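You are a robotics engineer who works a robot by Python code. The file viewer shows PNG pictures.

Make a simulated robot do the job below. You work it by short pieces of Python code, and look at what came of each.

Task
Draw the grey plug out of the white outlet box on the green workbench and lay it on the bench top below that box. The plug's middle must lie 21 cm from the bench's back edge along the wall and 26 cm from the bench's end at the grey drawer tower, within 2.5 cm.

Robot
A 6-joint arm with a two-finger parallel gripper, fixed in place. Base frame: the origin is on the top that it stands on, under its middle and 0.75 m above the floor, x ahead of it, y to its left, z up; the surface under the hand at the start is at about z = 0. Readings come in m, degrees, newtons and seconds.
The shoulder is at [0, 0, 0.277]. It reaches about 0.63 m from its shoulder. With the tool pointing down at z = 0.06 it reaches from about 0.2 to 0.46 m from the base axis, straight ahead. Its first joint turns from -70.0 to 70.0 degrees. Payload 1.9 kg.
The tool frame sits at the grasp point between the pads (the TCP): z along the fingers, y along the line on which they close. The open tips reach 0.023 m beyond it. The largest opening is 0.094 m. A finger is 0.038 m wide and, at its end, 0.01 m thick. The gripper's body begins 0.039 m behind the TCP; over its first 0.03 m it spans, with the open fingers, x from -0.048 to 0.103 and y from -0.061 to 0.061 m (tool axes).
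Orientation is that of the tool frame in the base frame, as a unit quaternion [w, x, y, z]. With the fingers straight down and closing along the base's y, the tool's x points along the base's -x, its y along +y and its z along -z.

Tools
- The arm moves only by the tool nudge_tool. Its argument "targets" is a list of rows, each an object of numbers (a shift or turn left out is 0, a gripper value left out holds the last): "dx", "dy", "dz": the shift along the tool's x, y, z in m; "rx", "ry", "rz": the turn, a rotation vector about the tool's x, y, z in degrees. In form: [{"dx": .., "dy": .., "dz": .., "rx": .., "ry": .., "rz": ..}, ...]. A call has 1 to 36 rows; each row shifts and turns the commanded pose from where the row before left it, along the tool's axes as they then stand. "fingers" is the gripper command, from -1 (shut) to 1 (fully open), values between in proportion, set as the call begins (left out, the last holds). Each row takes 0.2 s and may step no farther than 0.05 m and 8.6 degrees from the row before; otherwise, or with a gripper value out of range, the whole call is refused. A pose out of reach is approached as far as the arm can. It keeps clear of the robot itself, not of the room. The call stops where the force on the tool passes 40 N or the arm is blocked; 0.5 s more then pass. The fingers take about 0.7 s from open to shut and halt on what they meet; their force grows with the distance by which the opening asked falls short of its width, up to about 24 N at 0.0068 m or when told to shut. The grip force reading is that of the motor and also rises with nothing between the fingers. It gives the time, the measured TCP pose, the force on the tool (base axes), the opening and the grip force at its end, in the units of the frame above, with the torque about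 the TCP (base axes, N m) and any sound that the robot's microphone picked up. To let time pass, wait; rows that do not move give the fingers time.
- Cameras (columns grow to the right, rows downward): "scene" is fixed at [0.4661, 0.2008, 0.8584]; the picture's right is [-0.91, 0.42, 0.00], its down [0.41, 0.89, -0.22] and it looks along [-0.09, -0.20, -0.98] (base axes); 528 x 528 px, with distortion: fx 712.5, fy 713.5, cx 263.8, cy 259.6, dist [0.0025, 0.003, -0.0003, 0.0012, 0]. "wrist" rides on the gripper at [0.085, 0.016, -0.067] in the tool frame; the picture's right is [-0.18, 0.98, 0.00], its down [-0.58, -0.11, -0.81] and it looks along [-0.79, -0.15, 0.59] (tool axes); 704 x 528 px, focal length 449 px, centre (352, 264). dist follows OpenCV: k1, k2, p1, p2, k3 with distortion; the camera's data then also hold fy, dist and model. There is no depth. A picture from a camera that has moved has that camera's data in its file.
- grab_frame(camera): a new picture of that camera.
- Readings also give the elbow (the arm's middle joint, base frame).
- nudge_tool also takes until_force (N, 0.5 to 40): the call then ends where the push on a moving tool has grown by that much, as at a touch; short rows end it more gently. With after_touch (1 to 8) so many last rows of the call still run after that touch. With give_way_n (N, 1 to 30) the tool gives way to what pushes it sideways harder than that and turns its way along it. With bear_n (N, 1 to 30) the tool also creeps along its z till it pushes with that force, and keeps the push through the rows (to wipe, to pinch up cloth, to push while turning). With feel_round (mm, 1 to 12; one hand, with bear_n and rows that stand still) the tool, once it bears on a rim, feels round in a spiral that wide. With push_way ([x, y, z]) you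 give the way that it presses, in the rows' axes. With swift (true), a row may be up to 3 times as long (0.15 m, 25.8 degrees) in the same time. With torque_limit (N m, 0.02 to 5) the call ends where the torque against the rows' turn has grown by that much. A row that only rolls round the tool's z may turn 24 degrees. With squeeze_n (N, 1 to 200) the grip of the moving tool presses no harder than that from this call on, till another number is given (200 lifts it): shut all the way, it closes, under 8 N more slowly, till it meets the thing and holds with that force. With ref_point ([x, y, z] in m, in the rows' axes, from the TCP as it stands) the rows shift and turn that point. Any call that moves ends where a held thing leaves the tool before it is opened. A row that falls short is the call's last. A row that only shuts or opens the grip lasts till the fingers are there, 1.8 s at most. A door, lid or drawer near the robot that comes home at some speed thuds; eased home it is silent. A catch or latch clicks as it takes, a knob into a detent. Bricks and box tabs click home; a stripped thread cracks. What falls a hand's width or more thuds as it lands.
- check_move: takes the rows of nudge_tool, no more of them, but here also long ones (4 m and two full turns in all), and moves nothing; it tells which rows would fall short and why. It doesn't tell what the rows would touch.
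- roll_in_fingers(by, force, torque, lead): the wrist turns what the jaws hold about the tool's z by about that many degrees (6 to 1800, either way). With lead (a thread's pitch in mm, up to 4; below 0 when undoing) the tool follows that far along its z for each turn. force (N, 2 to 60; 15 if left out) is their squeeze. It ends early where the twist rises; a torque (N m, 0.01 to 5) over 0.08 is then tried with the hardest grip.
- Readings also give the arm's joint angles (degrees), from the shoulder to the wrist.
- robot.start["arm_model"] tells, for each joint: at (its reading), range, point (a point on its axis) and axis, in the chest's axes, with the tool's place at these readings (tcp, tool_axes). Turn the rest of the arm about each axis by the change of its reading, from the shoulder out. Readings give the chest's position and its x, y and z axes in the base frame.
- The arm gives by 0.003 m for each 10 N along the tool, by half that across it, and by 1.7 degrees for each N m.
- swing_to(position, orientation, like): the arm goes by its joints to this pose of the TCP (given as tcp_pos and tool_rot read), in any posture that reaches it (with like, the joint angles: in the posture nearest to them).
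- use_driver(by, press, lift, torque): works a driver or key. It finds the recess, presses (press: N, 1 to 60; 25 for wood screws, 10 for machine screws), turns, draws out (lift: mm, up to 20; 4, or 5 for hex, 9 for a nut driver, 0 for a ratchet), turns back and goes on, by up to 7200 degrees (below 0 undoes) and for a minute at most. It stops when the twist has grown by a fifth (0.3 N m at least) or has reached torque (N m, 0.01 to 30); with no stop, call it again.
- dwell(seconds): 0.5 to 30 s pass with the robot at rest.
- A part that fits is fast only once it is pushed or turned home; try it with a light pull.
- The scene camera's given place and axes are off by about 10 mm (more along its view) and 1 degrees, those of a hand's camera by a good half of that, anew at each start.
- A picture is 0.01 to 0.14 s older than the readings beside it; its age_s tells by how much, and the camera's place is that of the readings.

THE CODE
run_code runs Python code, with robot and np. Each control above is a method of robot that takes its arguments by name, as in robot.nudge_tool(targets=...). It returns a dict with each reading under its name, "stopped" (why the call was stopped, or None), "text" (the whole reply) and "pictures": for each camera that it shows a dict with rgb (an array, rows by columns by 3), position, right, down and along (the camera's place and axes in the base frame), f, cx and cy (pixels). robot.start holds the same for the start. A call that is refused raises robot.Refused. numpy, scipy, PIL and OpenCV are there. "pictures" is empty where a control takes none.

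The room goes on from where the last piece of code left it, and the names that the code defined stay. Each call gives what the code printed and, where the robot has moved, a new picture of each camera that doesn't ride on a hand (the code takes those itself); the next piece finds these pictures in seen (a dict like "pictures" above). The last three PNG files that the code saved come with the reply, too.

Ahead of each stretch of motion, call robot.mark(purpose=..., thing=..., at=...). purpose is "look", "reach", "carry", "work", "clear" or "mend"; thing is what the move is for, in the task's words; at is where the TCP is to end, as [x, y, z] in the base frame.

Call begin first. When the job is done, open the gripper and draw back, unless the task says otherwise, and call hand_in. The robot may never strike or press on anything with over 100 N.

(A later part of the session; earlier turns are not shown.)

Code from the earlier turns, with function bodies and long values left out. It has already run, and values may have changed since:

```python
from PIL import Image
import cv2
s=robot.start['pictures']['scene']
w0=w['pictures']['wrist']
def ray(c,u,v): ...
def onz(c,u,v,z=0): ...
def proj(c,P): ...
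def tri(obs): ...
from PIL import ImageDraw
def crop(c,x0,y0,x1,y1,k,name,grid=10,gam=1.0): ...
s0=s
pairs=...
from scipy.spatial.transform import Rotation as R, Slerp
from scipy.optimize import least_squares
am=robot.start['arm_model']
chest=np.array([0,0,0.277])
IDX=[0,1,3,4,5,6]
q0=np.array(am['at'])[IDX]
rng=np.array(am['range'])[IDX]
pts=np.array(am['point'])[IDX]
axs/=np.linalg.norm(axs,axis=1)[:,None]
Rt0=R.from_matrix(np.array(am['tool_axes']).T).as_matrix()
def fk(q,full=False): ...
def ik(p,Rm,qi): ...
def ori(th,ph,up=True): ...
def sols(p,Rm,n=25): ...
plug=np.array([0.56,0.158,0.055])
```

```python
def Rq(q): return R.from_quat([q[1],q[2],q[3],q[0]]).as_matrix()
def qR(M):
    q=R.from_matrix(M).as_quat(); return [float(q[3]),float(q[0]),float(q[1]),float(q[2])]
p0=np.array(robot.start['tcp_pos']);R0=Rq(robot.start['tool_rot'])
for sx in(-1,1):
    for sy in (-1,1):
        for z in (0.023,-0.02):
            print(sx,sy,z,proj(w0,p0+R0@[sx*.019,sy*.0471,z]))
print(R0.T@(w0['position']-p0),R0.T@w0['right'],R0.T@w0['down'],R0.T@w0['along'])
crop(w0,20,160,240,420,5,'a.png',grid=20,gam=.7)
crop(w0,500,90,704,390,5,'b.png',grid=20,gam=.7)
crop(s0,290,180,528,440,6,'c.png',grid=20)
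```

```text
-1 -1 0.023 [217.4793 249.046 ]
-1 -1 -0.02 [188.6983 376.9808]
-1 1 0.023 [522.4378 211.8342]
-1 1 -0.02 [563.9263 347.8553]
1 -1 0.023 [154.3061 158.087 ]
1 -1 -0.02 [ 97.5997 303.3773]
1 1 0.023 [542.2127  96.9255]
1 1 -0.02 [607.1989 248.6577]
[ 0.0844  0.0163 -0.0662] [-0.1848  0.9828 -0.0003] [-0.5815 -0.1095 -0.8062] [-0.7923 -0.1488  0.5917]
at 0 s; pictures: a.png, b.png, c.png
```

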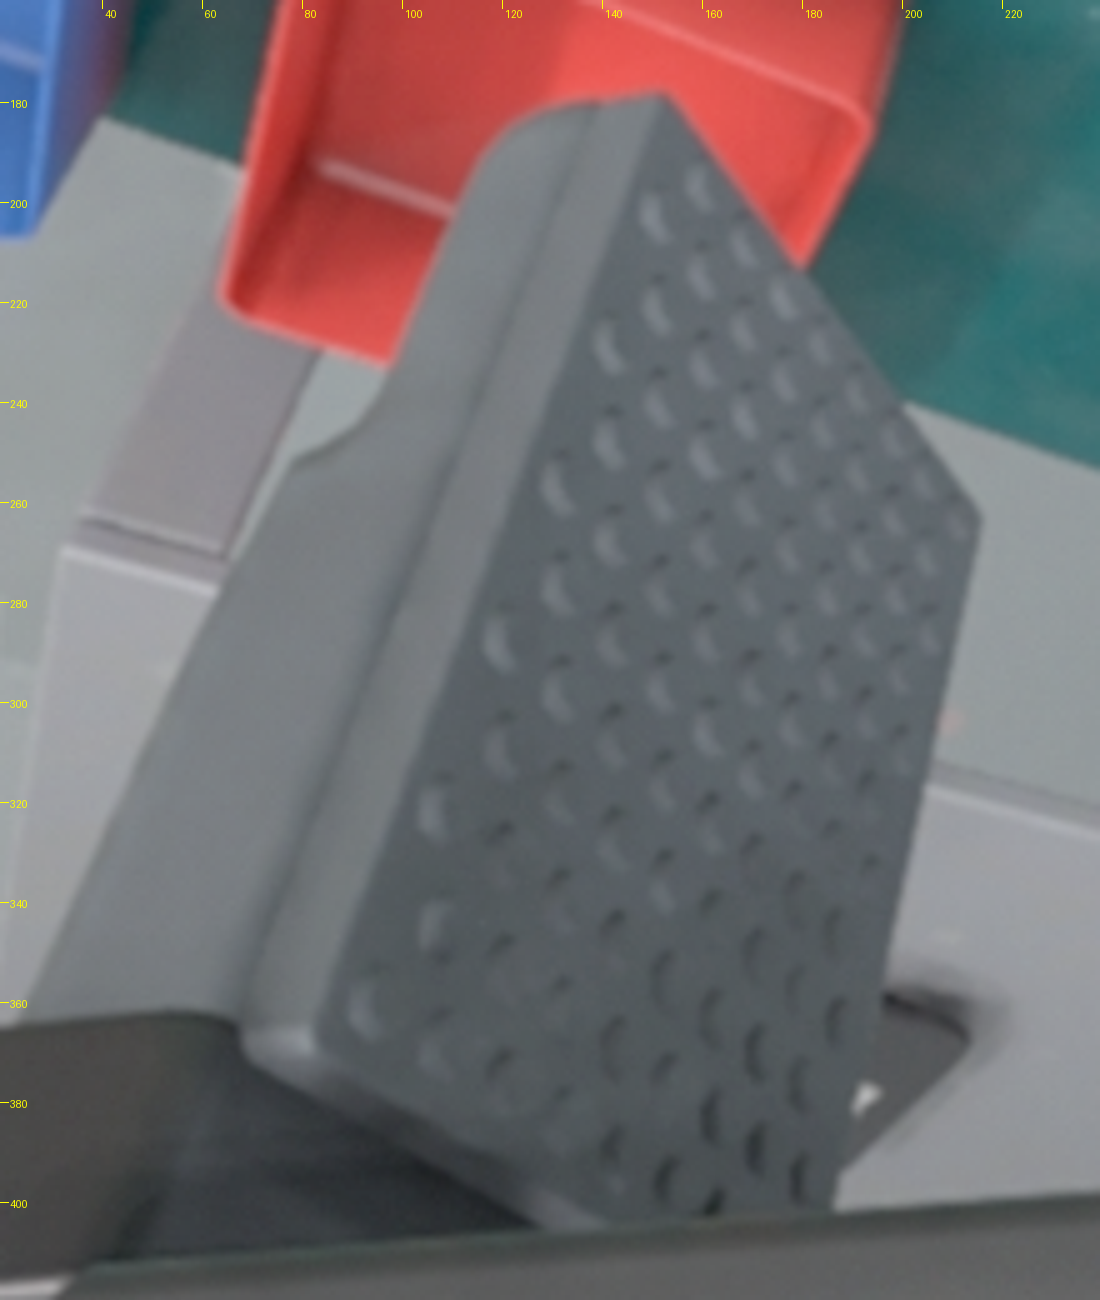

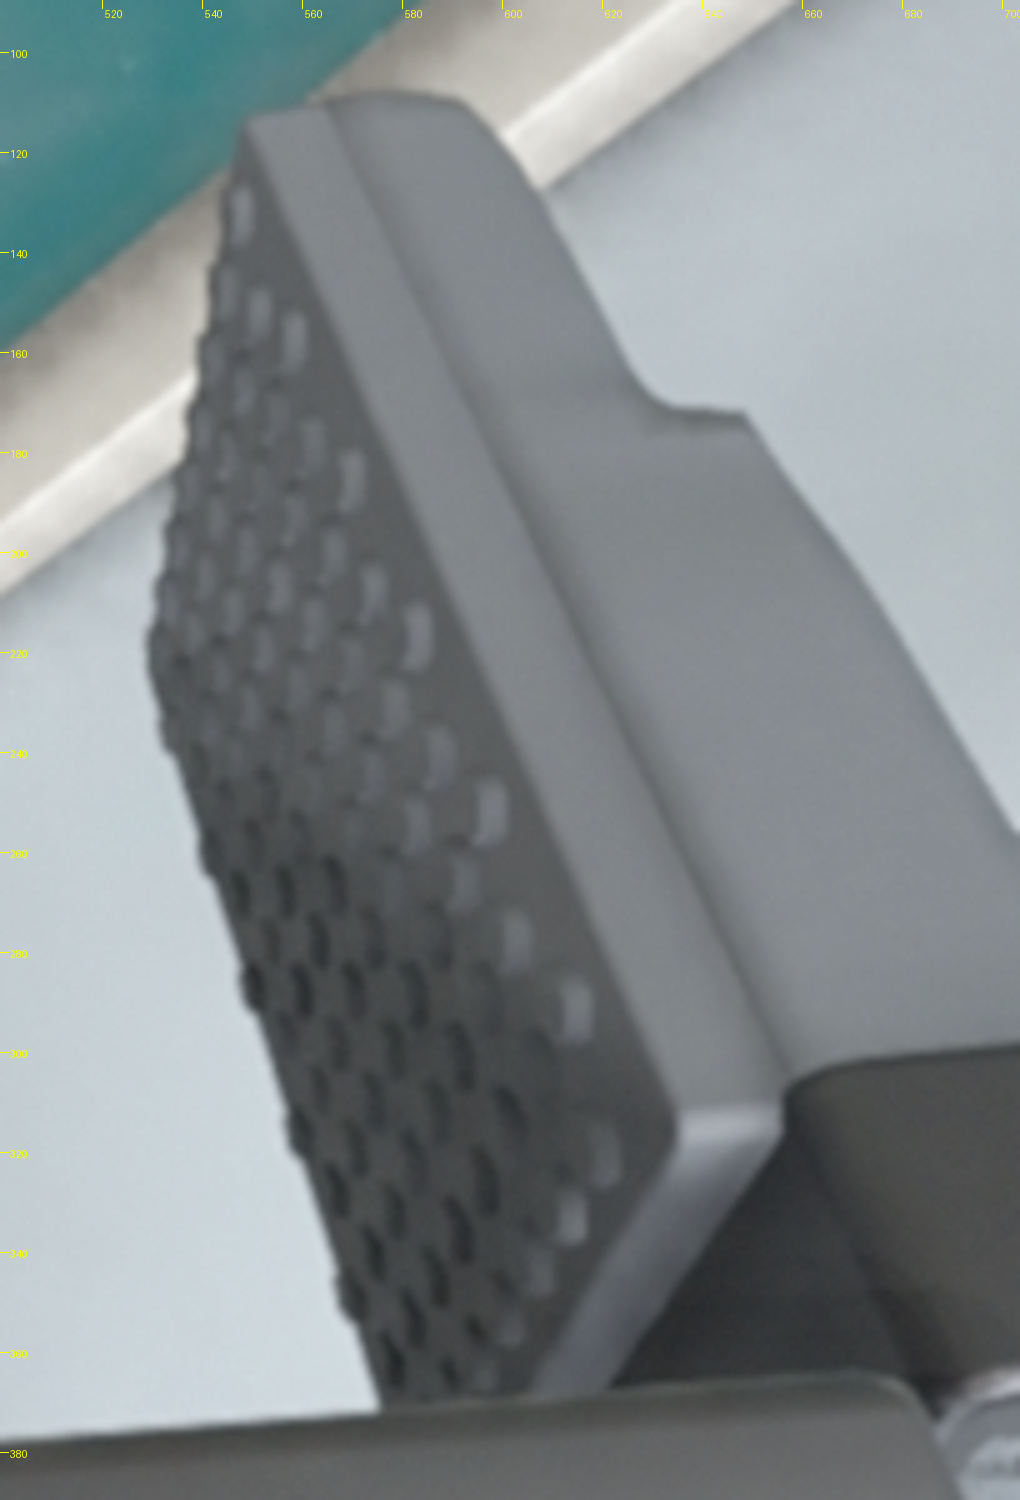

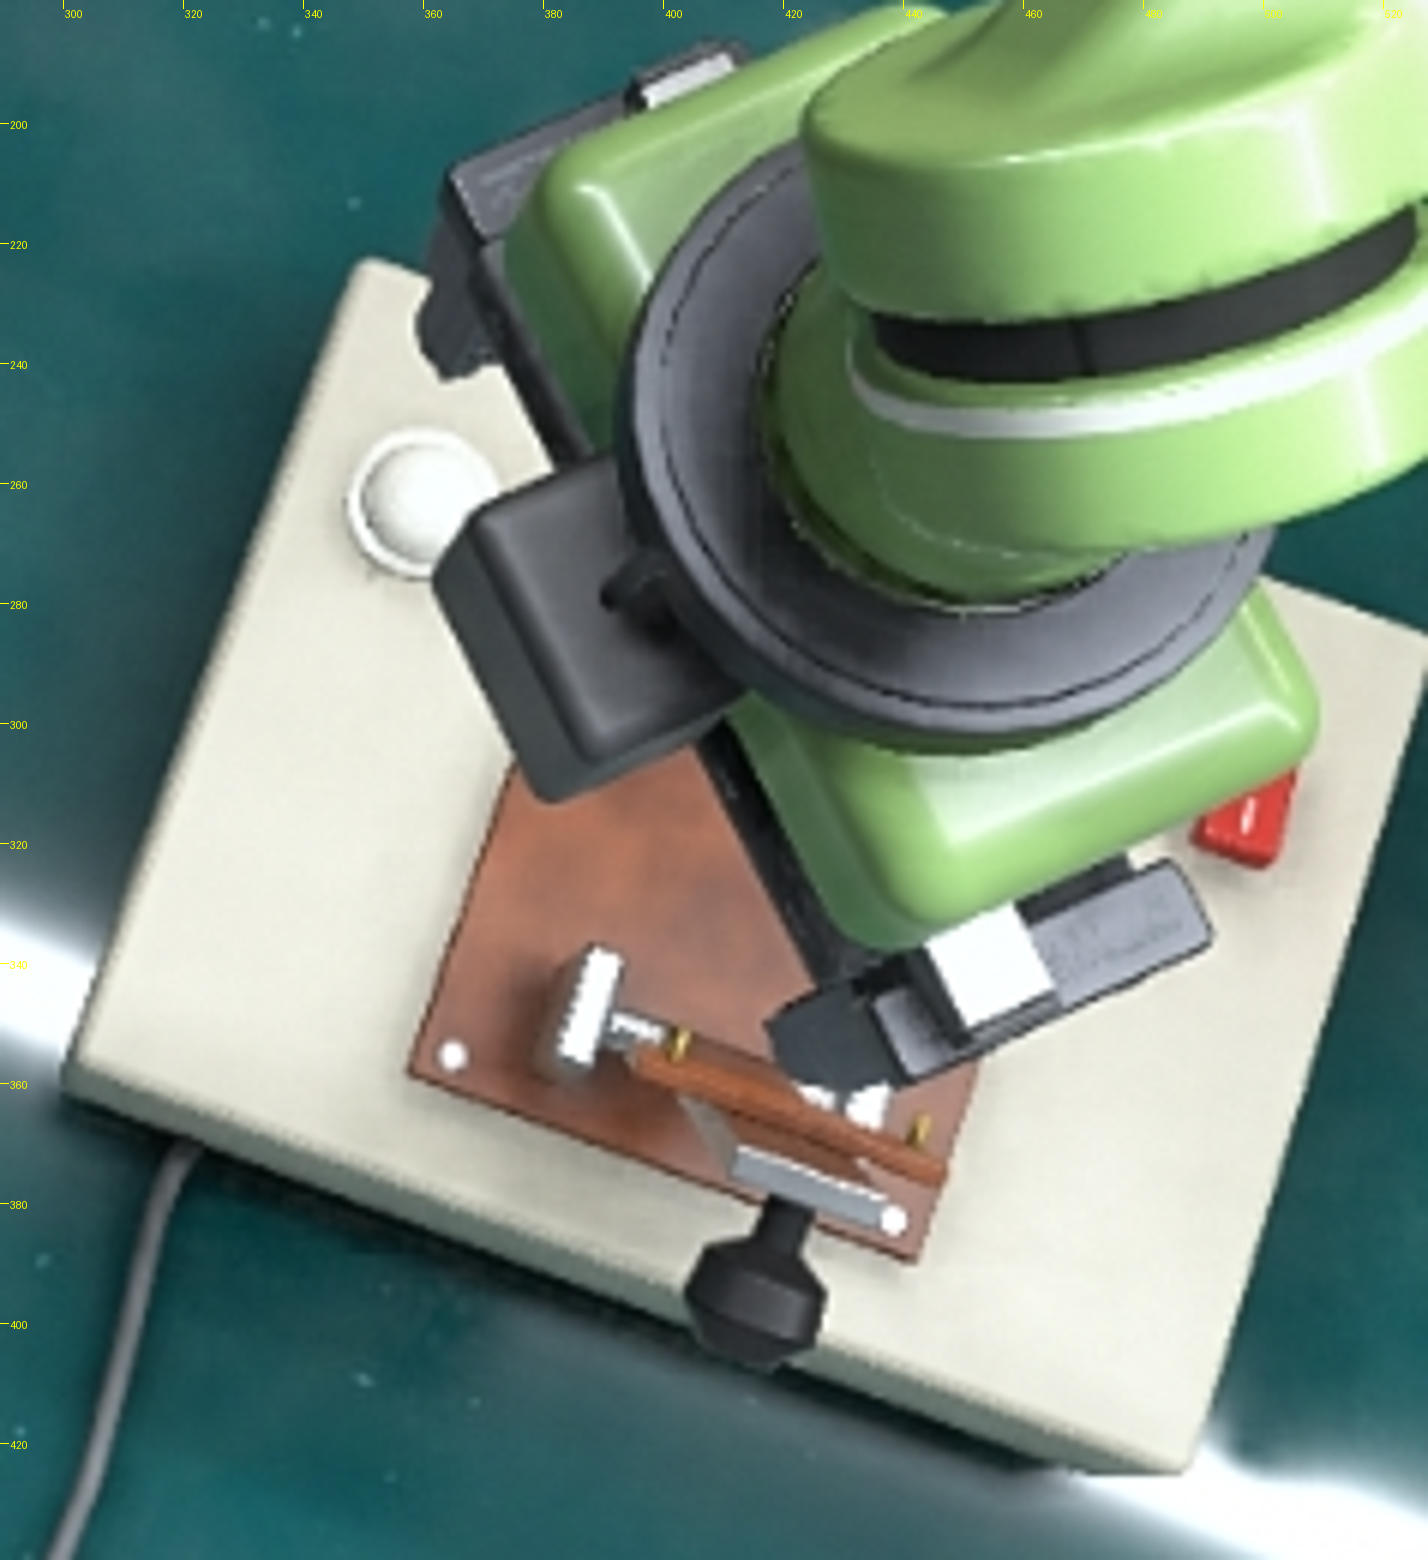

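```python
def rows_from(poses,p,Rm):
    rows=[]
    for P,M in poses:
        d=Rm.T@(P-p); r=np.degrees(R.from_matrix(Rm.T@M).as_rotvec())
        rows.append(dict(dx=float(d[0]),dy=float(d[1]),dz=float(d[2]),rx=float(r[0]),ry=float(r[1]),rz=float(r[2])))
        p,Rm=P,M
    return rows
def stats(rows):
    return max(np.linalg.norm([r['dx'],r['dy'],r['dz']]) for r in rows),max(np.linalg.norm([r['rx'],r['ry'],r['rz']]) for r in rows)
body=np.array([[x,y,z] for x in(-.019,.019) for y in(-.06,.06) for z in(.023,)]+[[x,y,z] for x in(-.048,.103) for y in(-.061,.061) for z in(-.039,-.069)]+[[-.08,y,z] for y in(-.02,.02) for z in(-.07,-.11)]+[[.11,y,-.1] for y in(-.03,.05)])
Rg=ori(60,36); pg=np.r_[plug[:2],0.046]-0.023*Rg[:,2]+0.019*Rg[:,0]
ppre=pg-0.045*Rg[:,2]+[0,0,0.03]
qpre,e=ik(ppre,Rg,np.array([-9,91,34,87,26,66.]));print(ppre,qpre,e)
def ease(t,a=0.2):
    t=np.asarray(t,float);v=1/(1-a)
    return np.where(t<a,v*t*t/(2*a),np.where(t>1-a,1-v*(1-t)**2/(2*a),v*(t-a/2)))
N=28
poses=[]
for t in ease(np.arange(1,N+1)/N,0.15):
    q=q0+(qpre-q0)*t
    P,M=fk(q);poses.append((P,M))
    B=P+body@M.T
    print(round(float(t),2),P,M[:,2],'minz',B[:,2].min().round(3),'clamp',np.linalg.norm(B-[0.32,0.23,0.21],axis=1).min().round(3))
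rows=rows_from(poses,p0,R0);print(stats(rows))
print(robot.check_move(targets=rows)['text'])
```

```text
[0.52   0.129  0.1265] [ -6.2366  69.991   67.3637 108.0041  33.2713  35.9324] 2.6822275070870957e-13
0.01 [0.3152 0.147  0.3222] [-0.0026  0.0103 -0.9999] minz 0.299 clamp 0.094
0.02 [0.3165 0.1509 0.3186] [-0.012   0.0372 -0.9992] minz 0.293 clamp 0.091
0.05 [0.3186 0.1574 0.3128] [-0.0264  0.0822 -0.9963] minz 0.284 clamp 0.087
0.08 [0.322  0.1663 0.3053] [-0.0441  0.1455 -0.9884] minz 0.273 clamp 0.083
0.12 [0.3264 0.1766 0.2971] [-0.0608  0.2208 -0.9734] minz 0.26 clamp 0.08
0.16 [0.3315 0.1865 0.2896] [-0.0721  0.2954 -0.9527] minz 0.249 clamp 0.08
0.21 [0.3373 0.1958 0.2828] [-0.077   0.3681 -0.9266] minz 0.238 clamp 0.083
0.25 [0.3439 0.2043 0.2766] [-0.0753  0.4379 -0.8958] minz 0.228 clamp 0.069
0.29 [0.3513 0.212  0.271 ] [-0.0665  0.504  -0.8611] minz 0.22 clamp 0.054
0.33 [0.3596 0.2186 0.2658] [-0.0504  0.5654 -0.8232] minz 0.212 clamp 0.039
0.37 [0.3688 0.2241 0.2608] [-0.027   0.6213 -0.7831] minz 0.205 clamp 0.026
0.42 [0.3787 0.2282 0.2559] [ 0.0035  0.6708 -0.7416] minz 0.199 clamp 0.016
0.46 [0.3895 0.231  0.251 ] [ 0.0407  0.7131 -0.6999] minz 0.193 clamp 0.017
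0.5 [0.4008 0.2322 0.2458] [ 0.0842  0.7476 -0.6588] minz 0.188 clamp 0.027
0.54 [0.4127 0.2319 0.2403] [ 0.1331  0.7737 -0.6194] minz 0.182 clamp 0.04
0.58 [0.4249 0.23   0.2343] [ 0.1866  0.791  -0.5827] minz 0.177 clamp 0.053
0.63 [0.4373 0.2263 0.2277] [ 0.2437  0.7991 -0.5495] minz 0.172 clamp 0.067
0.67 [0.4497 0.221  0.2202] [ 0.3031  0.7981 -0.5207] minz 0.166 clamp 0.082
0.71 [0.4618 0.214  0.2119] [ 0.3635  0.788  -0.4969] minz 0.16 clamp 0.089
0.75 [0.4734 0.2055 0.2026] [ 0.4237  0.7689 -0.4788] minz 0.154 clamp 0.097
0.79 [0.4844 0.1954 0.1923] [ 0.4821  0.7414 -0.4668] minz 0.146 clamp 0.106
0.84 [0.4943 0.1839 0.1809] [ 0.5376  0.706  -0.4611] minz 0.138 clamp 0.116
0.88 [0.5031 0.1712 0.1684] [ 0.5886  0.6634 -0.4619] minz 0.128 clamp 0.128
0.92 [0.5105 0.1575 0.155 ] [ 0.6338  0.615  -0.4691] minz 0.115 clamp 0.142
0.95 [0.5154 0.1453 0.1429] [ 0.6665  0.5704 -0.48  ] minz 0.105 clamp 0.155
0.98 [0.5183 0.1363 0.1339] [ 0.6866  0.5368 -0.4903] minz 0.098 clamp 0.162
0.99 [0.5196 0.1308 0.1283] [ 0.6973  0.516  -0.4975] minz 0.094 clamp 0.165
1.0 [0.52   0.129  0.1265] [ 0.7006  0.509  -0.5   ] minz 0.092 clamp 0.166
(np.float64(0.020585087861787543), np.float64(7.455529396174197))
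every row is in reach
at 0 s; pictures: scene
```

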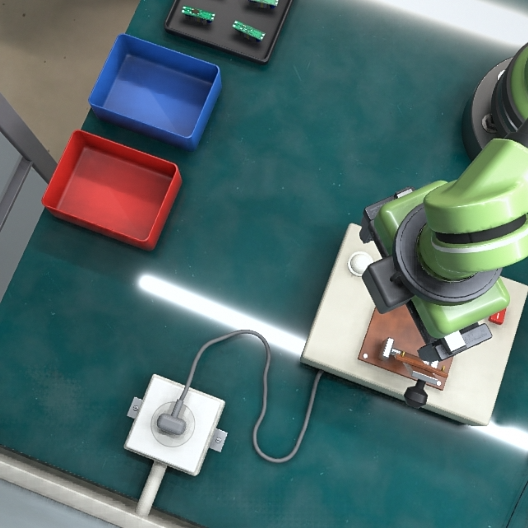

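```python
def bez(P,t):
    P=[np.array(p,float) for p in P]
    while len(P)>1: P=[a*(1-t)+b*t for a,b in zip(P[:-1],P[1:])]
    return P[0]
N=26
poses=[];q=q0.copy()
roll0=np.degrees(R.from_matrix(ori(0,36).T@R0).as_rotvec())[2];print(roll0)
for t in ease(np.arange(1,N+1)/N,0.15):
    P=bez([p0,[0.40,0.11,0.325],[0.50,0.11,0.26],ppre],t)
    M=ori(60*t,36)@R.from_rotvec([0,0,np.radians(roll0*(1-t))]).as_matrix()
    poses.append((P,M));q,e=ik(P,M,q)
    B=P+body@M.T
    print(round(float(t),2),P,np.round(q),round(e,2),'minz',B[:,2].min().round(3),'clamp',np.linalg.norm(B-[0.32,0.23,0.21],axis=1).min().round(3))
rows=rows_from(poses,p0,R0);print(stats(rows))
print(robot.check_move(targets=rows)['text'])
```

```text
-143.88534756947635
0.01 [0.316  0.1455 0.3233] [-25.  28.  69. -30.  99.  -5.] 0.0 minz 0.3 clamp 0.095
0.02 [0.3205 0.1436 0.3233] [-24.  28.  69. -29.  97.  -2.] 0.0 minz 0.299 clamp 0.095
0.05 [0.328  0.1407 0.323 ] [-23.  28.  69. -28.  95.   2.] 0.0 minz 0.297 clamp 0.095
0.09 [0.3386 0.137  0.322 ] [-21.  29.  69. -26.  92.   7.] 0.0 minz 0.294 clamp 0.098
0.14 [0.3505 0.1332 0.3202] [-20.  29.  68. -23.  88.  13.] 0.0 minz 0.289 clamp 0.105
0.18 [0.3624 0.1298 0.3175] [-18.  30.  68. -21.  84.  20.] 0.0 minz 0.283 clamp 0.114
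0.23 [0.3743 0.1268 0.314 ] [-17.  31.  68. -18.  80.  26.] 0.0 minz 0.277 clamp 0.126
0.27 [0.386  0.1242 0.3097] [-15.  32.  68. -15.  76.  32.] 0.0 minz 0.27 clamp 0.139
0.32 [0.3977 0.122  0.3045] [-14.  33.  68. -12.  71.  38.] 0.0 minz 0.262 clamp 0.142
0.36 [0.4091 0.1202 0.2985] [-13.  34.  69.  -8.  67.  43.] 0.0 minz 0.255 clamp 0.127
0.41 [0.4203 0.1187 0.2917] [-12.  36.  69.  -5.  62.  49.] 0.0 minz 0.245 clamp 0.114
0.45 [0.4313 0.1176 0.2841] [-11.  37.  69.  -1.  57.  54.] 0.0 minz 0.235 clamp 0.105
0.5 [0.4418 0.1169 0.2756] [-10.  39.  70.   4.  53.  59.] 0.0 minz 0.224 clamp 0.098
0.55 [0.452  0.1165 0.2663] [-9. 41. 70.  9. 48. 63.] 0.0 minz 0.213 clamp 0.097
0.59 [0.4617 0.1164 0.2562] [-9. 43. 71. 15. 43. 66.] 0.0 minz 0.202 clamp 0.1
0.64 [0.4709 0.1166 0.2452] [-8. 45. 71. 22. 39. 68.] 0.0 minz 0.191 clamp 0.106
0.68 [0.4795 0.1172 0.2334] [-8. 47. 71. 30. 35. 69.] 0.0 minz 0.179 clamp 0.115
0.73 [0.4875 0.118  0.2208] [-7. 50. 72. 39. 31. 67.] 0.0 minz 0.168 clamp 0.125
0.77 [0.4949 0.1191 0.2073] [-7. 52. 72. 51. 28. 63.] 0.0 minz 0.156 clamp 0.135
0.82 [0.5015 0.1206 0.193 ] [-7. 55. 72. 64. 27. 58.] 0.0 minz 0.145 clamp 0.143
0.86 [0.5074 0.1222 0.1778] [-6. 58. 71. 77. 27. 51.] 0.0 minz 0.134 clamp 0.15
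0.91 [0.5125 0.1242 0.1618] [-6. 62. 70. 89. 28. 44.] 0.0 minz 0.122 clamp 0.158
0.95 [0.5163 0.1262 0.1468] [-6. 65. 69. 99. 30. 40.] 0.0 minz 0.112 clamp 0.162
0.98 [0.5185 0.1277 0.1356] [ -6.  68.  68. 104.  32.  37.] 0.0 minz 0.103 clamp 0.164
0.99 [0.5197 0.1286 0.1288] [ -6.  69.  68. 107.  33.  36.] 0.0 minz 0.095 clamp 0.166
1.0 [0.52   0.129  0.1265] [ -6.  70.  67. 108.  33.  36.] 0.0 minz 0.092 clamp 0.166
(np.float64(0.01687697097707024), np.float64(7.053472646882476))
every row is in reach
at 0 s; pictures: scene
```

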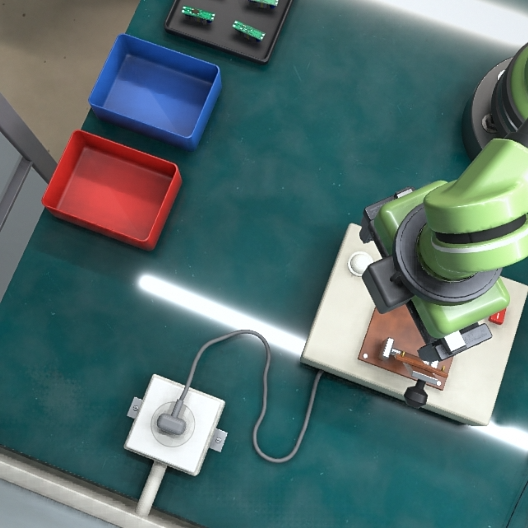

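```python
def arc(t):
    return bez([p0,[0.40,0.11,0.325],[0.50,0.11,0.26],ppre],t), ori(60*t,36)@R.from_rotvec([0,0,np.radians(roll0*(1-t))]).as_matrix()
N=20
poses=[arc(0.82*t) for t in ease(np.arange(1,N+1)/N,0.15)]
rows=rows_from(poses,p0,R0);print(stats(rows))
robot.mark(purpose='reach',thing='grey plug',at=[float(x) for x in poses[-1][0]])
r=robot.nudge_tool(targets=rows,fingers=0.3);print(r['text'])
cmd=poses[-1]
def snap(r,name,k=2):
    c=robot.grab_frame(camera='wrist')['pictures']['wrist']
    c['tp']=np.array(r['tcp_pos']);c['tR']=Rq(r['tool_rot']);c['op']=r['opening']
    Image.fromarray(c['rgb']).resize((704*k,528*k),Image.LANCZOS).save(name);return c
w0['tp']=p0;w0['tR']=R0;w0['op']=0.0942
w1=snap(r,'w1.png');print(cmd[0],qR(cmd[1]))
```

```text
(np.float64(0.016163750632630192), np.float64(7.518920075103697))
time: 4.5
tcp_pos: [0.502, 0.1205, 0.1931]
tool_rot: [-0.037, 0.78, 0.468, 0.414]
wrist_force: [0.6, -0.6, -0.1]
ft_torque: [0.0, 0.02, 0.0]
opening: 0.0609
gripper_force: 0.0
joint angles: [-6.4, 55.4, 0.0, 71.4, 64.0, 27.0, 57.6]
elbow: [0.2252, 0.0267, 0.4043]
joints allow a turn about the tool's z of: [110.0, -230.0]
chest position: [-0.0006, -0.0005, 0.2766]
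chest axes: [[1.0, 0.0, 0.0], [0.0, 1.0, 0.0], [0.0, 0.0, 1.0]]
[0.502  0.1207 0.1919] [-0.03664544558904029, 0.779778426821178, 0.4676065729428338, 0.4146646950519516]
at 4 s; pictures: scene, w1.png
```

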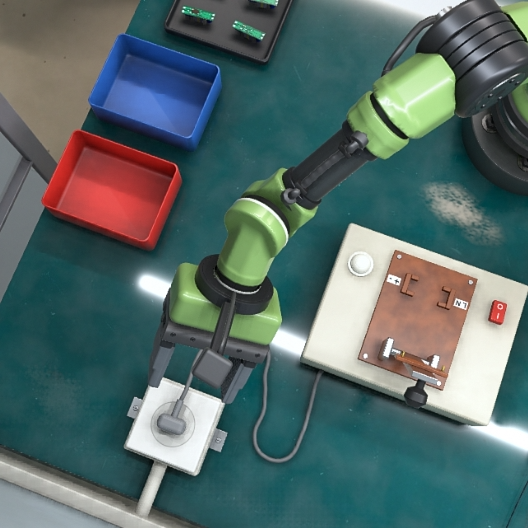

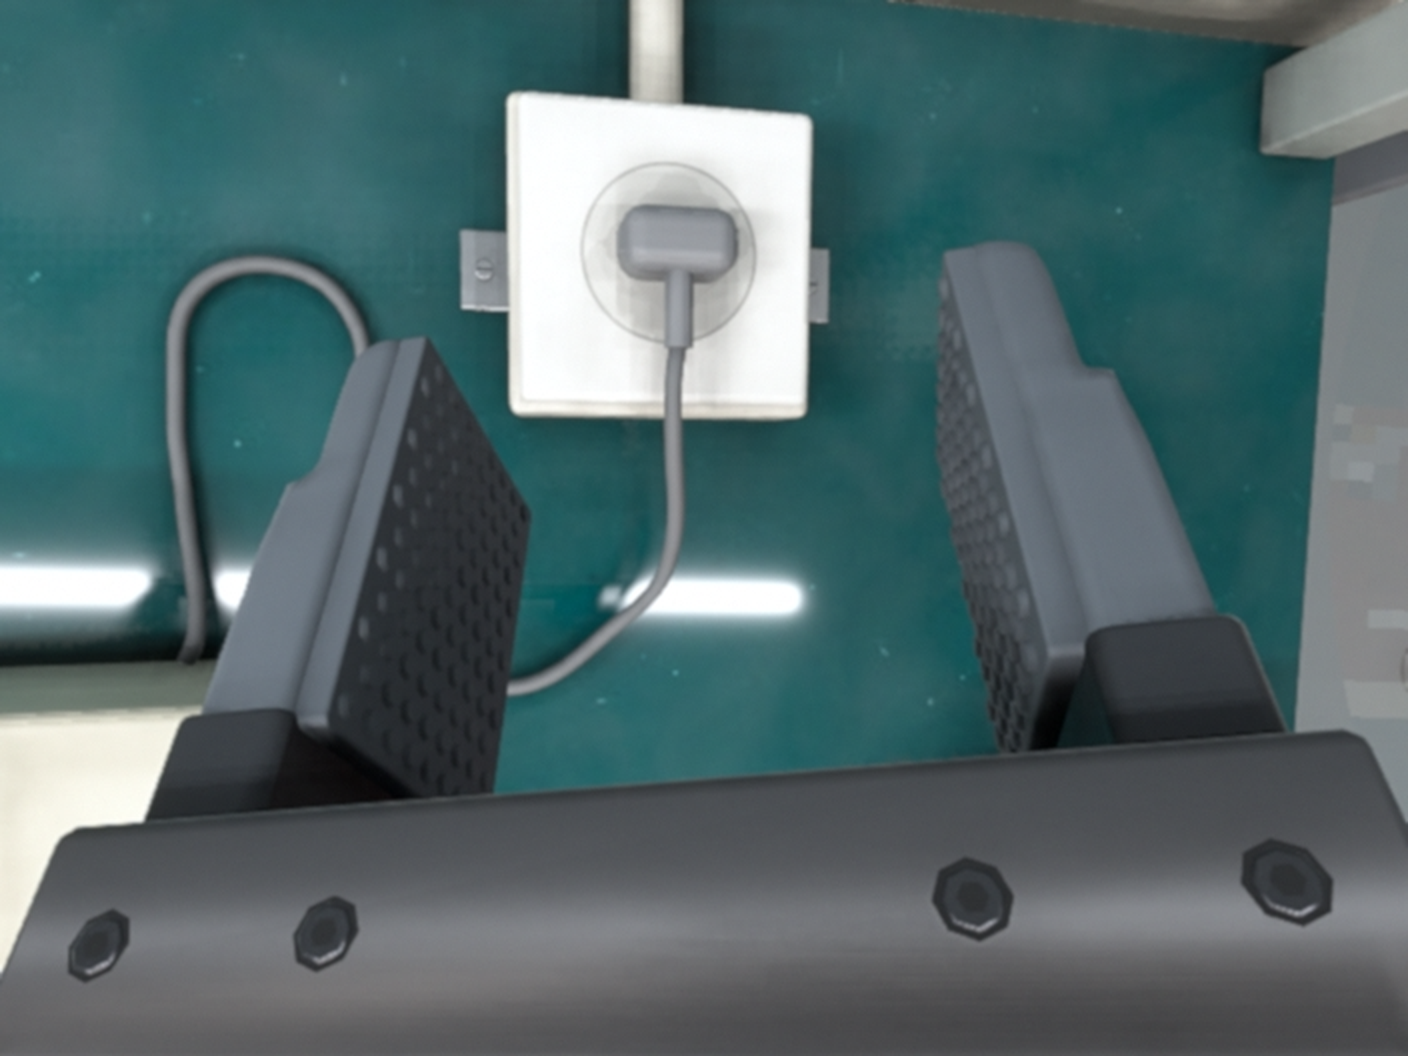

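```python
s1=seen['scene']
crop(w1,220,30,430,220,7,'a.png')
crop(w1,430,0,704,380,4,'b.png',grid=20)
crop(s1,130,300,300,440,8,'c.png',gam=.7)
```

```text
at 4 s; pictures: a.png, b.png, c.png
```

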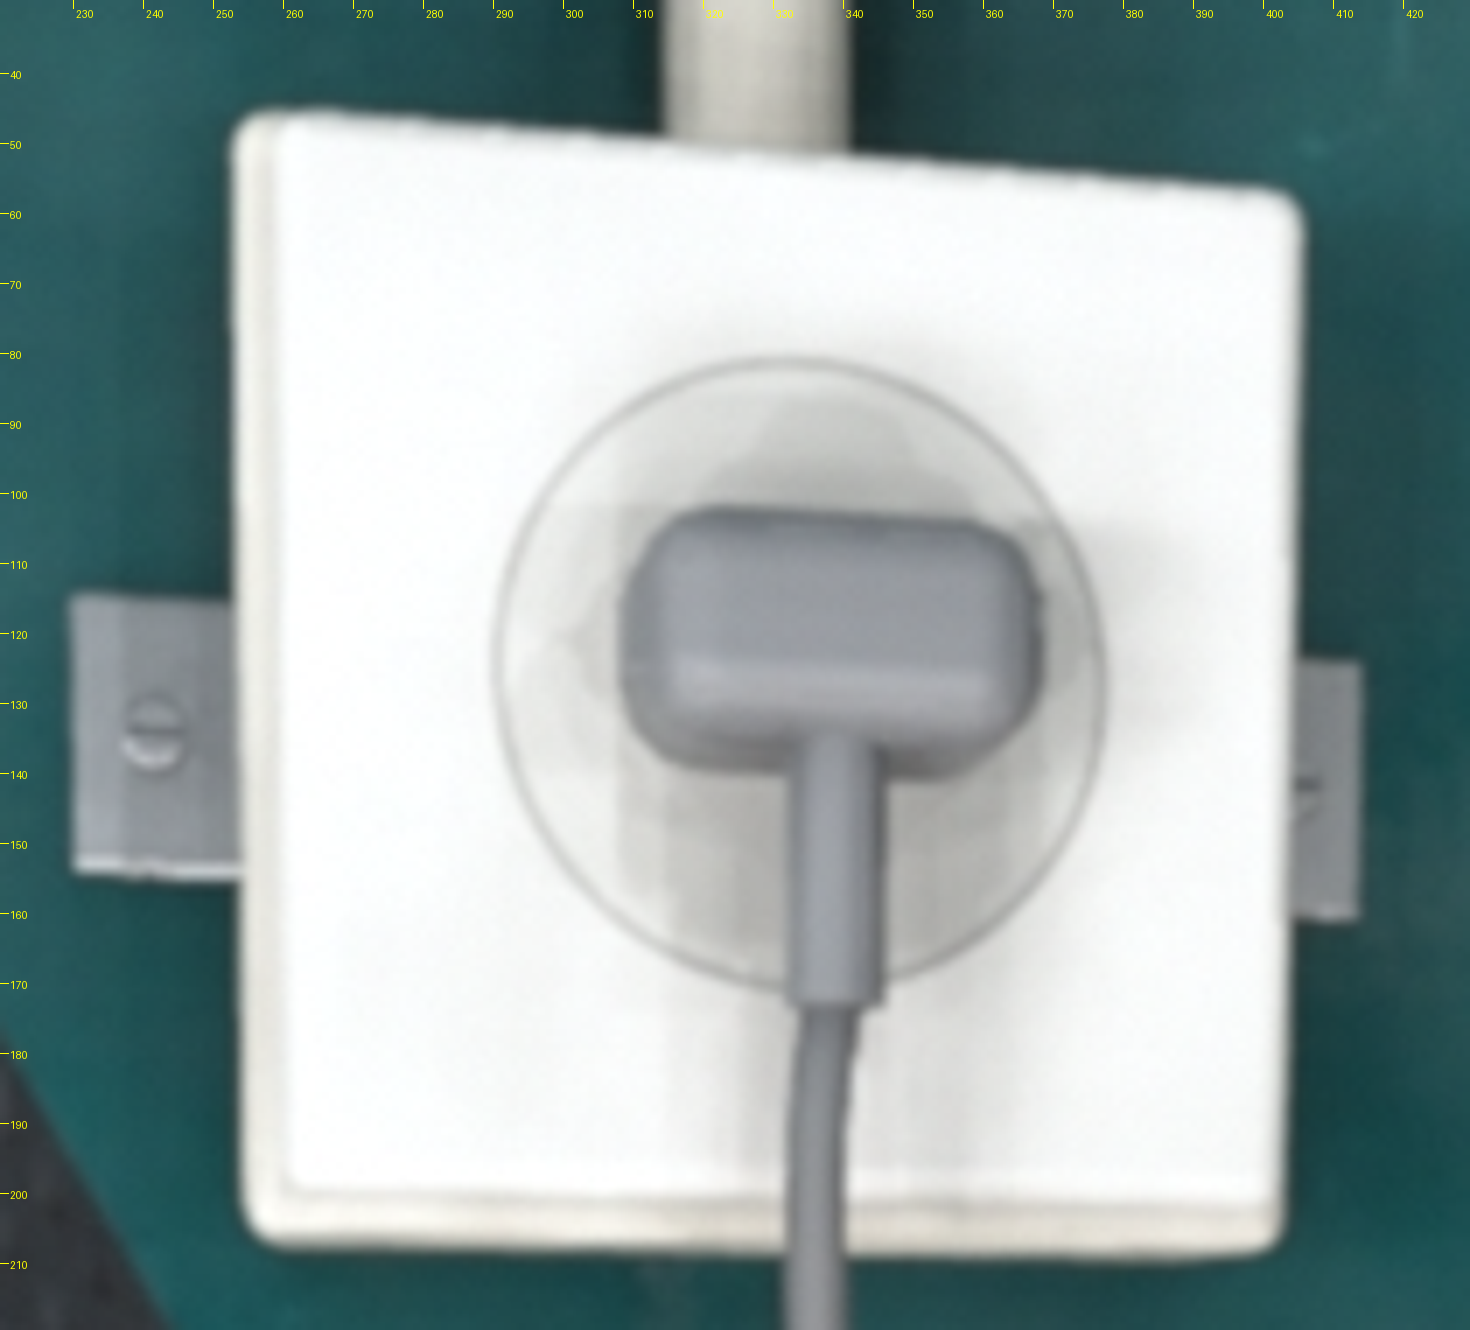

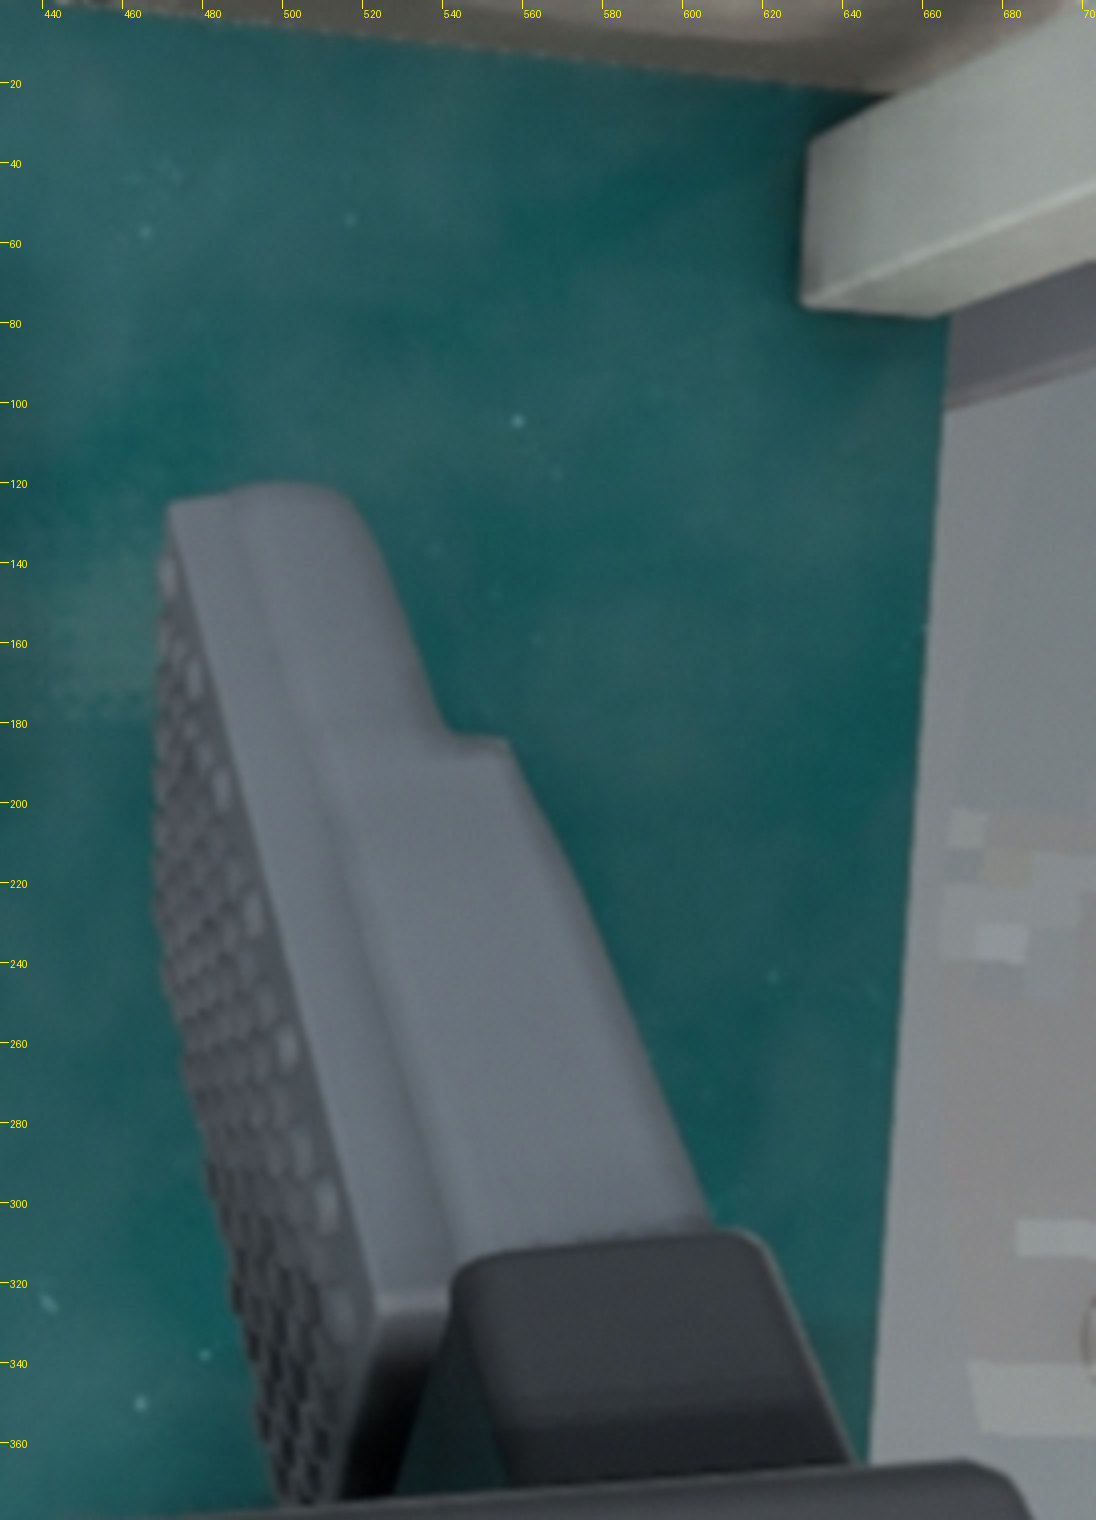

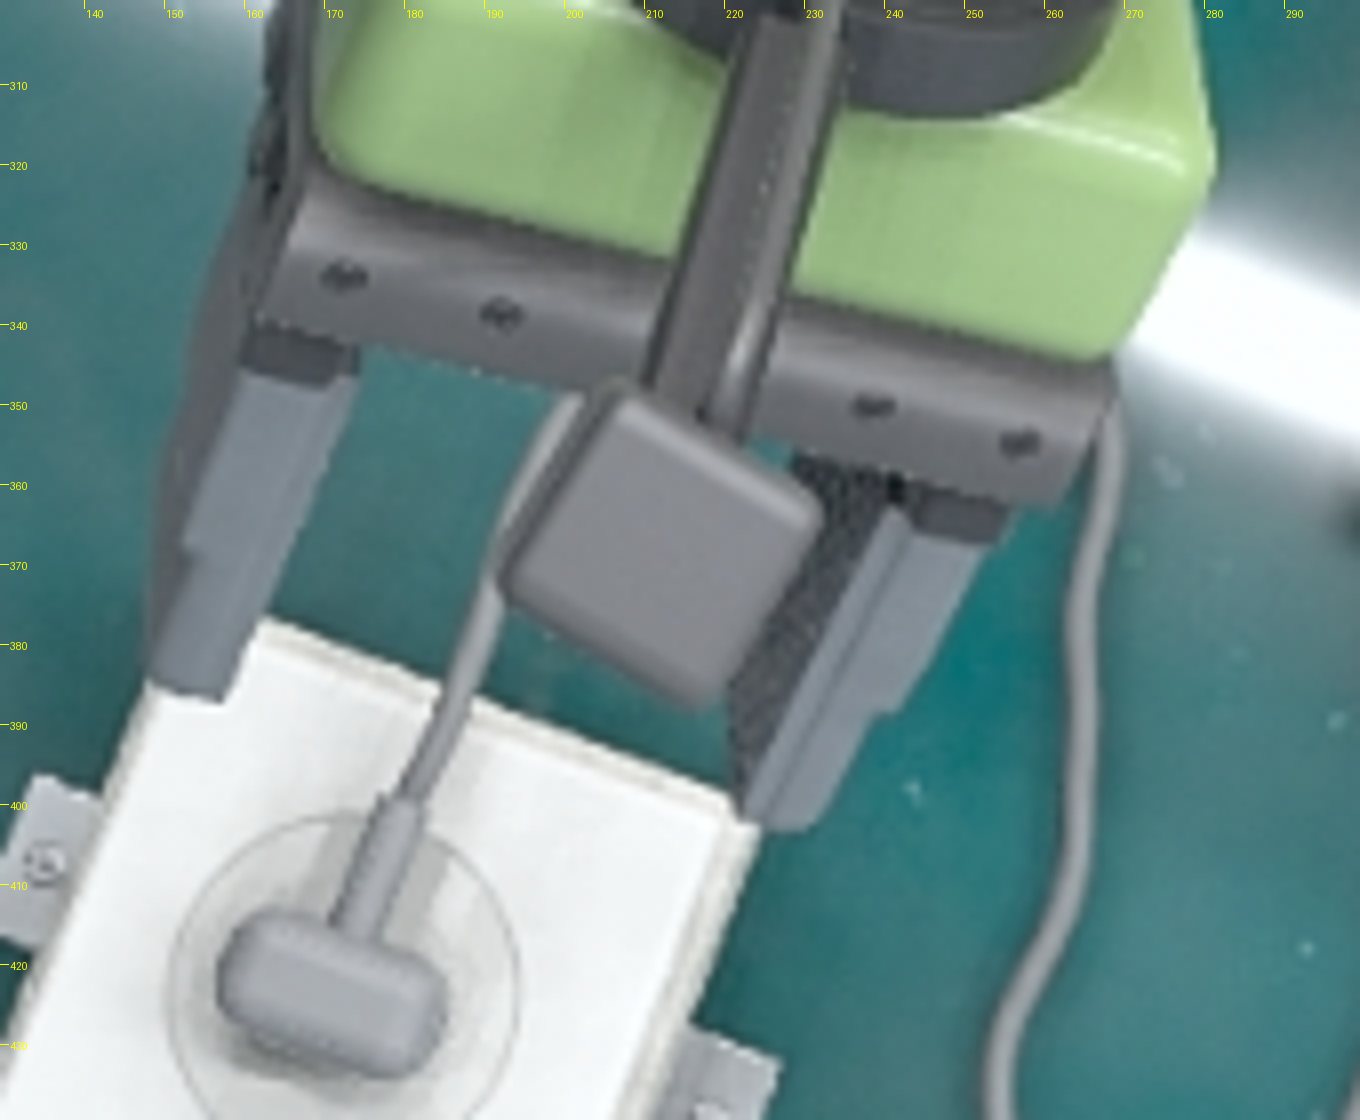

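```python
def corr(c,x):
    M=np.c_[c['right'],c['down'],c['along']];U,_,V=np.linalg.svd(M);M=U@V
    M2=M@R.from_rotvec(x[3:]).as_matrix()
    d=dict(c);d['position']=np.array(c['position'])+M@x[:3];d['right'],d['down'],d['along']=M2.T;return d
def projd(c,P):
    q=np.array(P)-c['position']; z=q@c['along'];x=q@c['right']/z;y=q@c['down']/z
    if 'dist' in c:
        k1,k2,p1,p2,k3=c['dist'];r2=x*x+y*y;g=1+k1*r2+k2*r2*r2
        x,y=x*g+2*p1*x*y+p2*(r2+2*x*x),y*g+p1*(r2+2*y*y)+2*p2*x*y
    return np.array([c['cx']+c['f']*x-0.5,c['cy']+c.get('fy',c['f'])*y-0.5])
cams={'s':s0,'w0':w0,'w1':w1}
obs={'pNE':{'s':(219.5,402.5),'w0':(396,136),'w1':(260,199.5)},
'pSE':{'s':(193.3,472),'w0':(459.5,173),'w1':(259,45.5)},
'pSW':{'s':(125.5,445.5),'w0':(407.7,219.5),'w1':(405.5,57.5)},
'pNW':{'s':(153.5,377.5),'w0':(347.5,189.5),'w1':(402.5,201.5)},
'screw':{'s':(217.7,439.7),'w0':(432.3,125),'w1':(241.5,134)},
'screw2':{'s':(135,407.6),'w1':(404.5,141.7)},
'tabNE':{'s':(227.3,432.3),'w0':(428,114.7),'w1':(230,153)},
'tabSE':{'s':(220,451.5),'w0':(446,126),'w1':(229.5,114.5)},
'tabNW':{'s':(134,396),'w1':(413.7,160)},
'tabSW':{'s':(126.3,414.8),'w1':(414,124)},
'ring':{'s':(172.4,423.8),'w0':(403.3,183),'w1':(333.8,126)},
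'plugtop':{'s':(170.5,423.7),'w0':(404.5,196),'w1':(338.5,117.5)},
'relief':{'s':(179.7,400),'w0':(381.5,182.5),'w1':(339,172.5)},
'post':{'w0':(335,273.3),'w1':(630,75)},
'post2':{'w0':(351,279),'w1':(631.5,35)},
'speck1':{'w0':(267.3,231.5),'w1':(622.7,243.5)},
'speck2':{'w0':(341.3,247.8),'w1':(559,104.7),'s':(51,434.3)},
'speck3':{'w0':(389,226),'w1':(466,57.5),'s':(114.3,455.7)},
}
onb=['post','post2','speck1','speck2','speck3']
back={'s':[(4,445.5),(70,472),(135,499.5),(205,527)],'w0':[(354,284),(405,239),(466,189)],'w1':[(450,1),(540,11),(640,22)]}
end={'s':[(139.5,0),(124.5,32),(80.5,128),(43,210),(0,303)],'w0':[(41,183),(66,192.5),(202,240),(318,283)],'w1':[(667,80),(661,160),(654,260),(646.5,364)]}
# tool-fixed points: (camera, pose holder, sx, sy, pixel)
tips=[('w0',w0,1,-1,(152.5,178)),('w0',w0,-1,-1,(216,263.5)),('w0',w0,1,1,(548.5,114)),('w0',w0,-1,1,(529.5,221)),
('w1',w1,1,-1,(212.5,168.5)),('w1',w1,-1,-1,(265.5,257)),('w1',w1,1,1,(471.5,126)),('w1',w1,-1,1,(468,228)),
('s',w1,1,1,(157.3,387)),('s',w1,1,-1,(222.3,402.5)),('s',w0,-1,-1,(364,243)),('s',w0,-1,1,(417,350))]
scr=[('w1',w1,-1,1,(49.5,472.3)),('w1',w1,-1,0,(162.7,466.3)),('w1',w1,1,0,(486.3,449)),('w1',w1,1,1,(643.3,440.3)),
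('s',w1,-1,1,(257,354.7)),('s',w1,-1,0,(238.5,350.2)),('s',w1,1,0,(192.2,338.7)),('s',w1,1,1,(172.5,334))]
def solve(verbose=True):
    names=list(obs)
    X0=np.concatenate([tri([(cams[k],*v) for k,v in obs[n].items()])[0] for n in names])
    x0=np.r_[np.zeros(12),np.pi/4,0.604,0.545,0,0.019,0.0,0.023,0.025,-0.05,0.02,0.04,X0]
    def unpack(x):
        return {k:corr(c,x[:6] if k=='s' else x[6:12]) for k,c in cams.items()}
    def f(x,lab=False):
        C=unpack(x);r=[];L=[]
        a,db,de,zb,fx,fy,fz,sx_,sz_,y0,y1=x[12:23];X=x[23:].reshape(-1,3)
        def add(l,v): r.append(np.atleast_1d(v));L.append(l)
        add('prior',np.r_[x[:3]/[.008,.008,.015],x[3:6]/.015,x[6:9]/.004,x[9:12]/.009,zb/.0015,(fx-.019)/.001,fy/.001,(fz-.023)/.001])
        for n,P in zip(names,X):
            for k,v in obs[n].items(): add(n+k,(projd(C[k],P)-v)/0.8)
            if n in onb: add(n+'z',(P[2]-zb)/.0005)
        pz=[X[names.index(n)][2] for n in('pNE','pSE','pSW','pNW')];add('flat',(pz-np.mean(pz))/.0005)
        for E,vec,d,l in((back,[np.cos(a),np.sin(a)],db,'back'),(end,[np.sin(a),-np.cos(a)],de,'end')):
            for k,vs in E.items(): add(l+k,[(onz(C[k],v[0]+.5,v[1]+.5,zb)[:2]@vec-d)/.002 for v in vs])
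        for k,h,sx,sy,v in tips: add('tip'+k,(projd(C[k],h['tp']+h['tR']@[sx*fx,sy*(h['op']/2+fy),fz])-v)/2)
        for k,h,sy,i,v in scr: add('scr'+k,(projd(C[k],h['tp']+h['tR']@[sx_,sy*(y0,y1)[i],sz_])-v)/(1 if k=='s' else 3))
        return list(zip(L,r)) if lab else np.concatenate(r)
    s=least_squares(f,x0,loss='soft_l1',x_scale=0.01);x=s.x
    if verbose:
        for l,v in f(x,True):
            if np.abs(v).max()>1.5: print(l,np.round(v,1))
    print('cost',s.cost,'scene',x[:3],np.degrees(x[3:6]),'wrist',x[6:9],np.degrees(x[9:12]));print('angle',np.degrees(x[12]),x[13:23])
    X=dict(zip(names,x[23:].reshape(-1,3)))
    for n in X: print(n,X[n])
    return x,X,unpack(x)
x,X,C=solve()
```

```text
speck1w0 [-12.9  17.8]
speck2s [-17.4 -43.3]
speck3s [-38.6 -16. ]
tipw0 [-1.8  1. ]
tipw0 [-1.7  0.4]
tipw0 [-0.7  1.5]
tipw0 [-0.9  2.2]
tipw1 [ 0.7 -2.6]
tipw1 [-0.1 -2.2]
tipw1 [ 0.3 -2.1]
cost 164.303176279728 scene [-0.0055 -0.0044 -0.0118] [ 0.4515  0.1445 -0.0564] wrist [ 0.0009 -0.0047  0.0024] [ 0.0462 -0.4118  0.3142]
angle 45.08240484501742 [ 0.5982  0.5477  0.0008  0.0182  0.0004  0.0225  0.0245 -0.0482  0.0215
  0.0392]
pNE [0.502  0.1523 0.0375]
pSE [0.5605 0.2108 0.0376]
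pSW [0.6194 0.1523 0.0377]
pNW [0.5611 0.094  0.0375]
screw [0.5235 0.1896 0.002 ]
screw2 [0.5983 0.1149 0.0034]
tabNE [0.51   0.1862 0.0025]
tabSE [0.5265 0.2027 0.003 ]
tabNW [0.594  0.1021 0.0056]
tabSW [0.6107 0.1188 0.0045]
ring [0.5607 0.1528 0.0397]
plugtop [0.5606 0.1532 0.0589]
relief [0.5419 0.1327 0.0543]
post [0.7598 0.0335 0.0008]
post2 [0.779  0.054  0.0008]
speck1 [ 0.6748 -0.0561  0.0008]
speck2 [0.7018 0.0565 0.0009]
speck3 [0.6696 0.1265 0.0009]
at 4 s; pictures: none, as the robot has not moved
```

```python
for h in (w0,w1): print(h['tR'].T@(h['position']-h['tp']),h['tR'].T@h['right'],h['tR'].T@h['along'])
for n in('speck1',): obs.pop(n);onb.remove(n)
obs['speck2'].pop('s');obs['speck3'].pop('s')
obs['speck2']={'w0':(341.3,247.8),'w1':(559,104.7)}
mt=np.array([0.085,0.016,-0.067])
Mt=np.c_[R0.T@w0['right'],R0.T@w0['down'],R0.T@w0['along']];U,_,V=np.linalg.svd(Mt);Mt=U@V
def fixpose(h):
    M=np.c_[h['right'],h['down'],h['along']];U,_,V=np.linalg.svd(M);M=U@V
    h['tp_read']=h.get('tp_read',h['tp']);h['tR']=M@Mt.T;h['tp']=h['position']-h['tR']@mt
    print(h['tp'],h['tp_read'])
fixpose(w0);fixpose(w1)
x,X,C=solve()
```

```text
[ 0.0844  0.0163 -0.0662] [-0.1848  0.9828 -0.0003] [-0.7923 -0.1488  0.5917]
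[ 0.0834  0.0154 -0.0676] [-0.185   0.9827  0.0006] [-0.7913 -0.1493  0.593 ]
[0.3151 0.1464 0.3225] [0.3145 0.1461 0.3233]
[0.5009 0.1196 0.1922] [0.502  0.1205 0.1931]
pNWs [-0.8 -1.5]
cost 11.22254516468918 scene [-0.004  -0.0062 -0.0062] [ 0.2495  0.0135 -0.0992] wrist [ 0.0006 -0.0043  0.0029] [ 0.1298 -0.4196  0.5355]
angle 44.877067992320725 [ 0.5996  0.5458 -0.      0.0182  0.0005  0.0227  0.0255 -0.0476  0.0215
  0.0392]
pNE [0.502  0.1524 0.0377]
pSE [0.5605 0.2106 0.0378]
pSW [0.6192 0.1521 0.0379]
pNW [0.5607 0.0941 0.0377]
screw [0.5237 0.1897 0.002 ]
screw2 [0.5979 0.115  0.0038]
tabNE [0.5101 0.1863 0.0025]
tabSE [0.5266 0.2028 0.0031]
tabNW [0.5935 0.1023 0.0062]
tabSW [0.6102 0.1189 0.0053]
ring [0.5606 0.1527 0.0398]
plugtop [0.5604 0.1531 0.0591]
relief [0.5417 0.1327 0.0544]
post [ 0.7601  0.0326 -0.    ]
post2 [ 0.7794  0.0531 -0.    ]
speck2 [ 0.7023  0.0555 -0.    ]
speck3 [ 0.6702  0.1257 -0.    ]
at 4 s; pictures: none, as the robot has not moved
```

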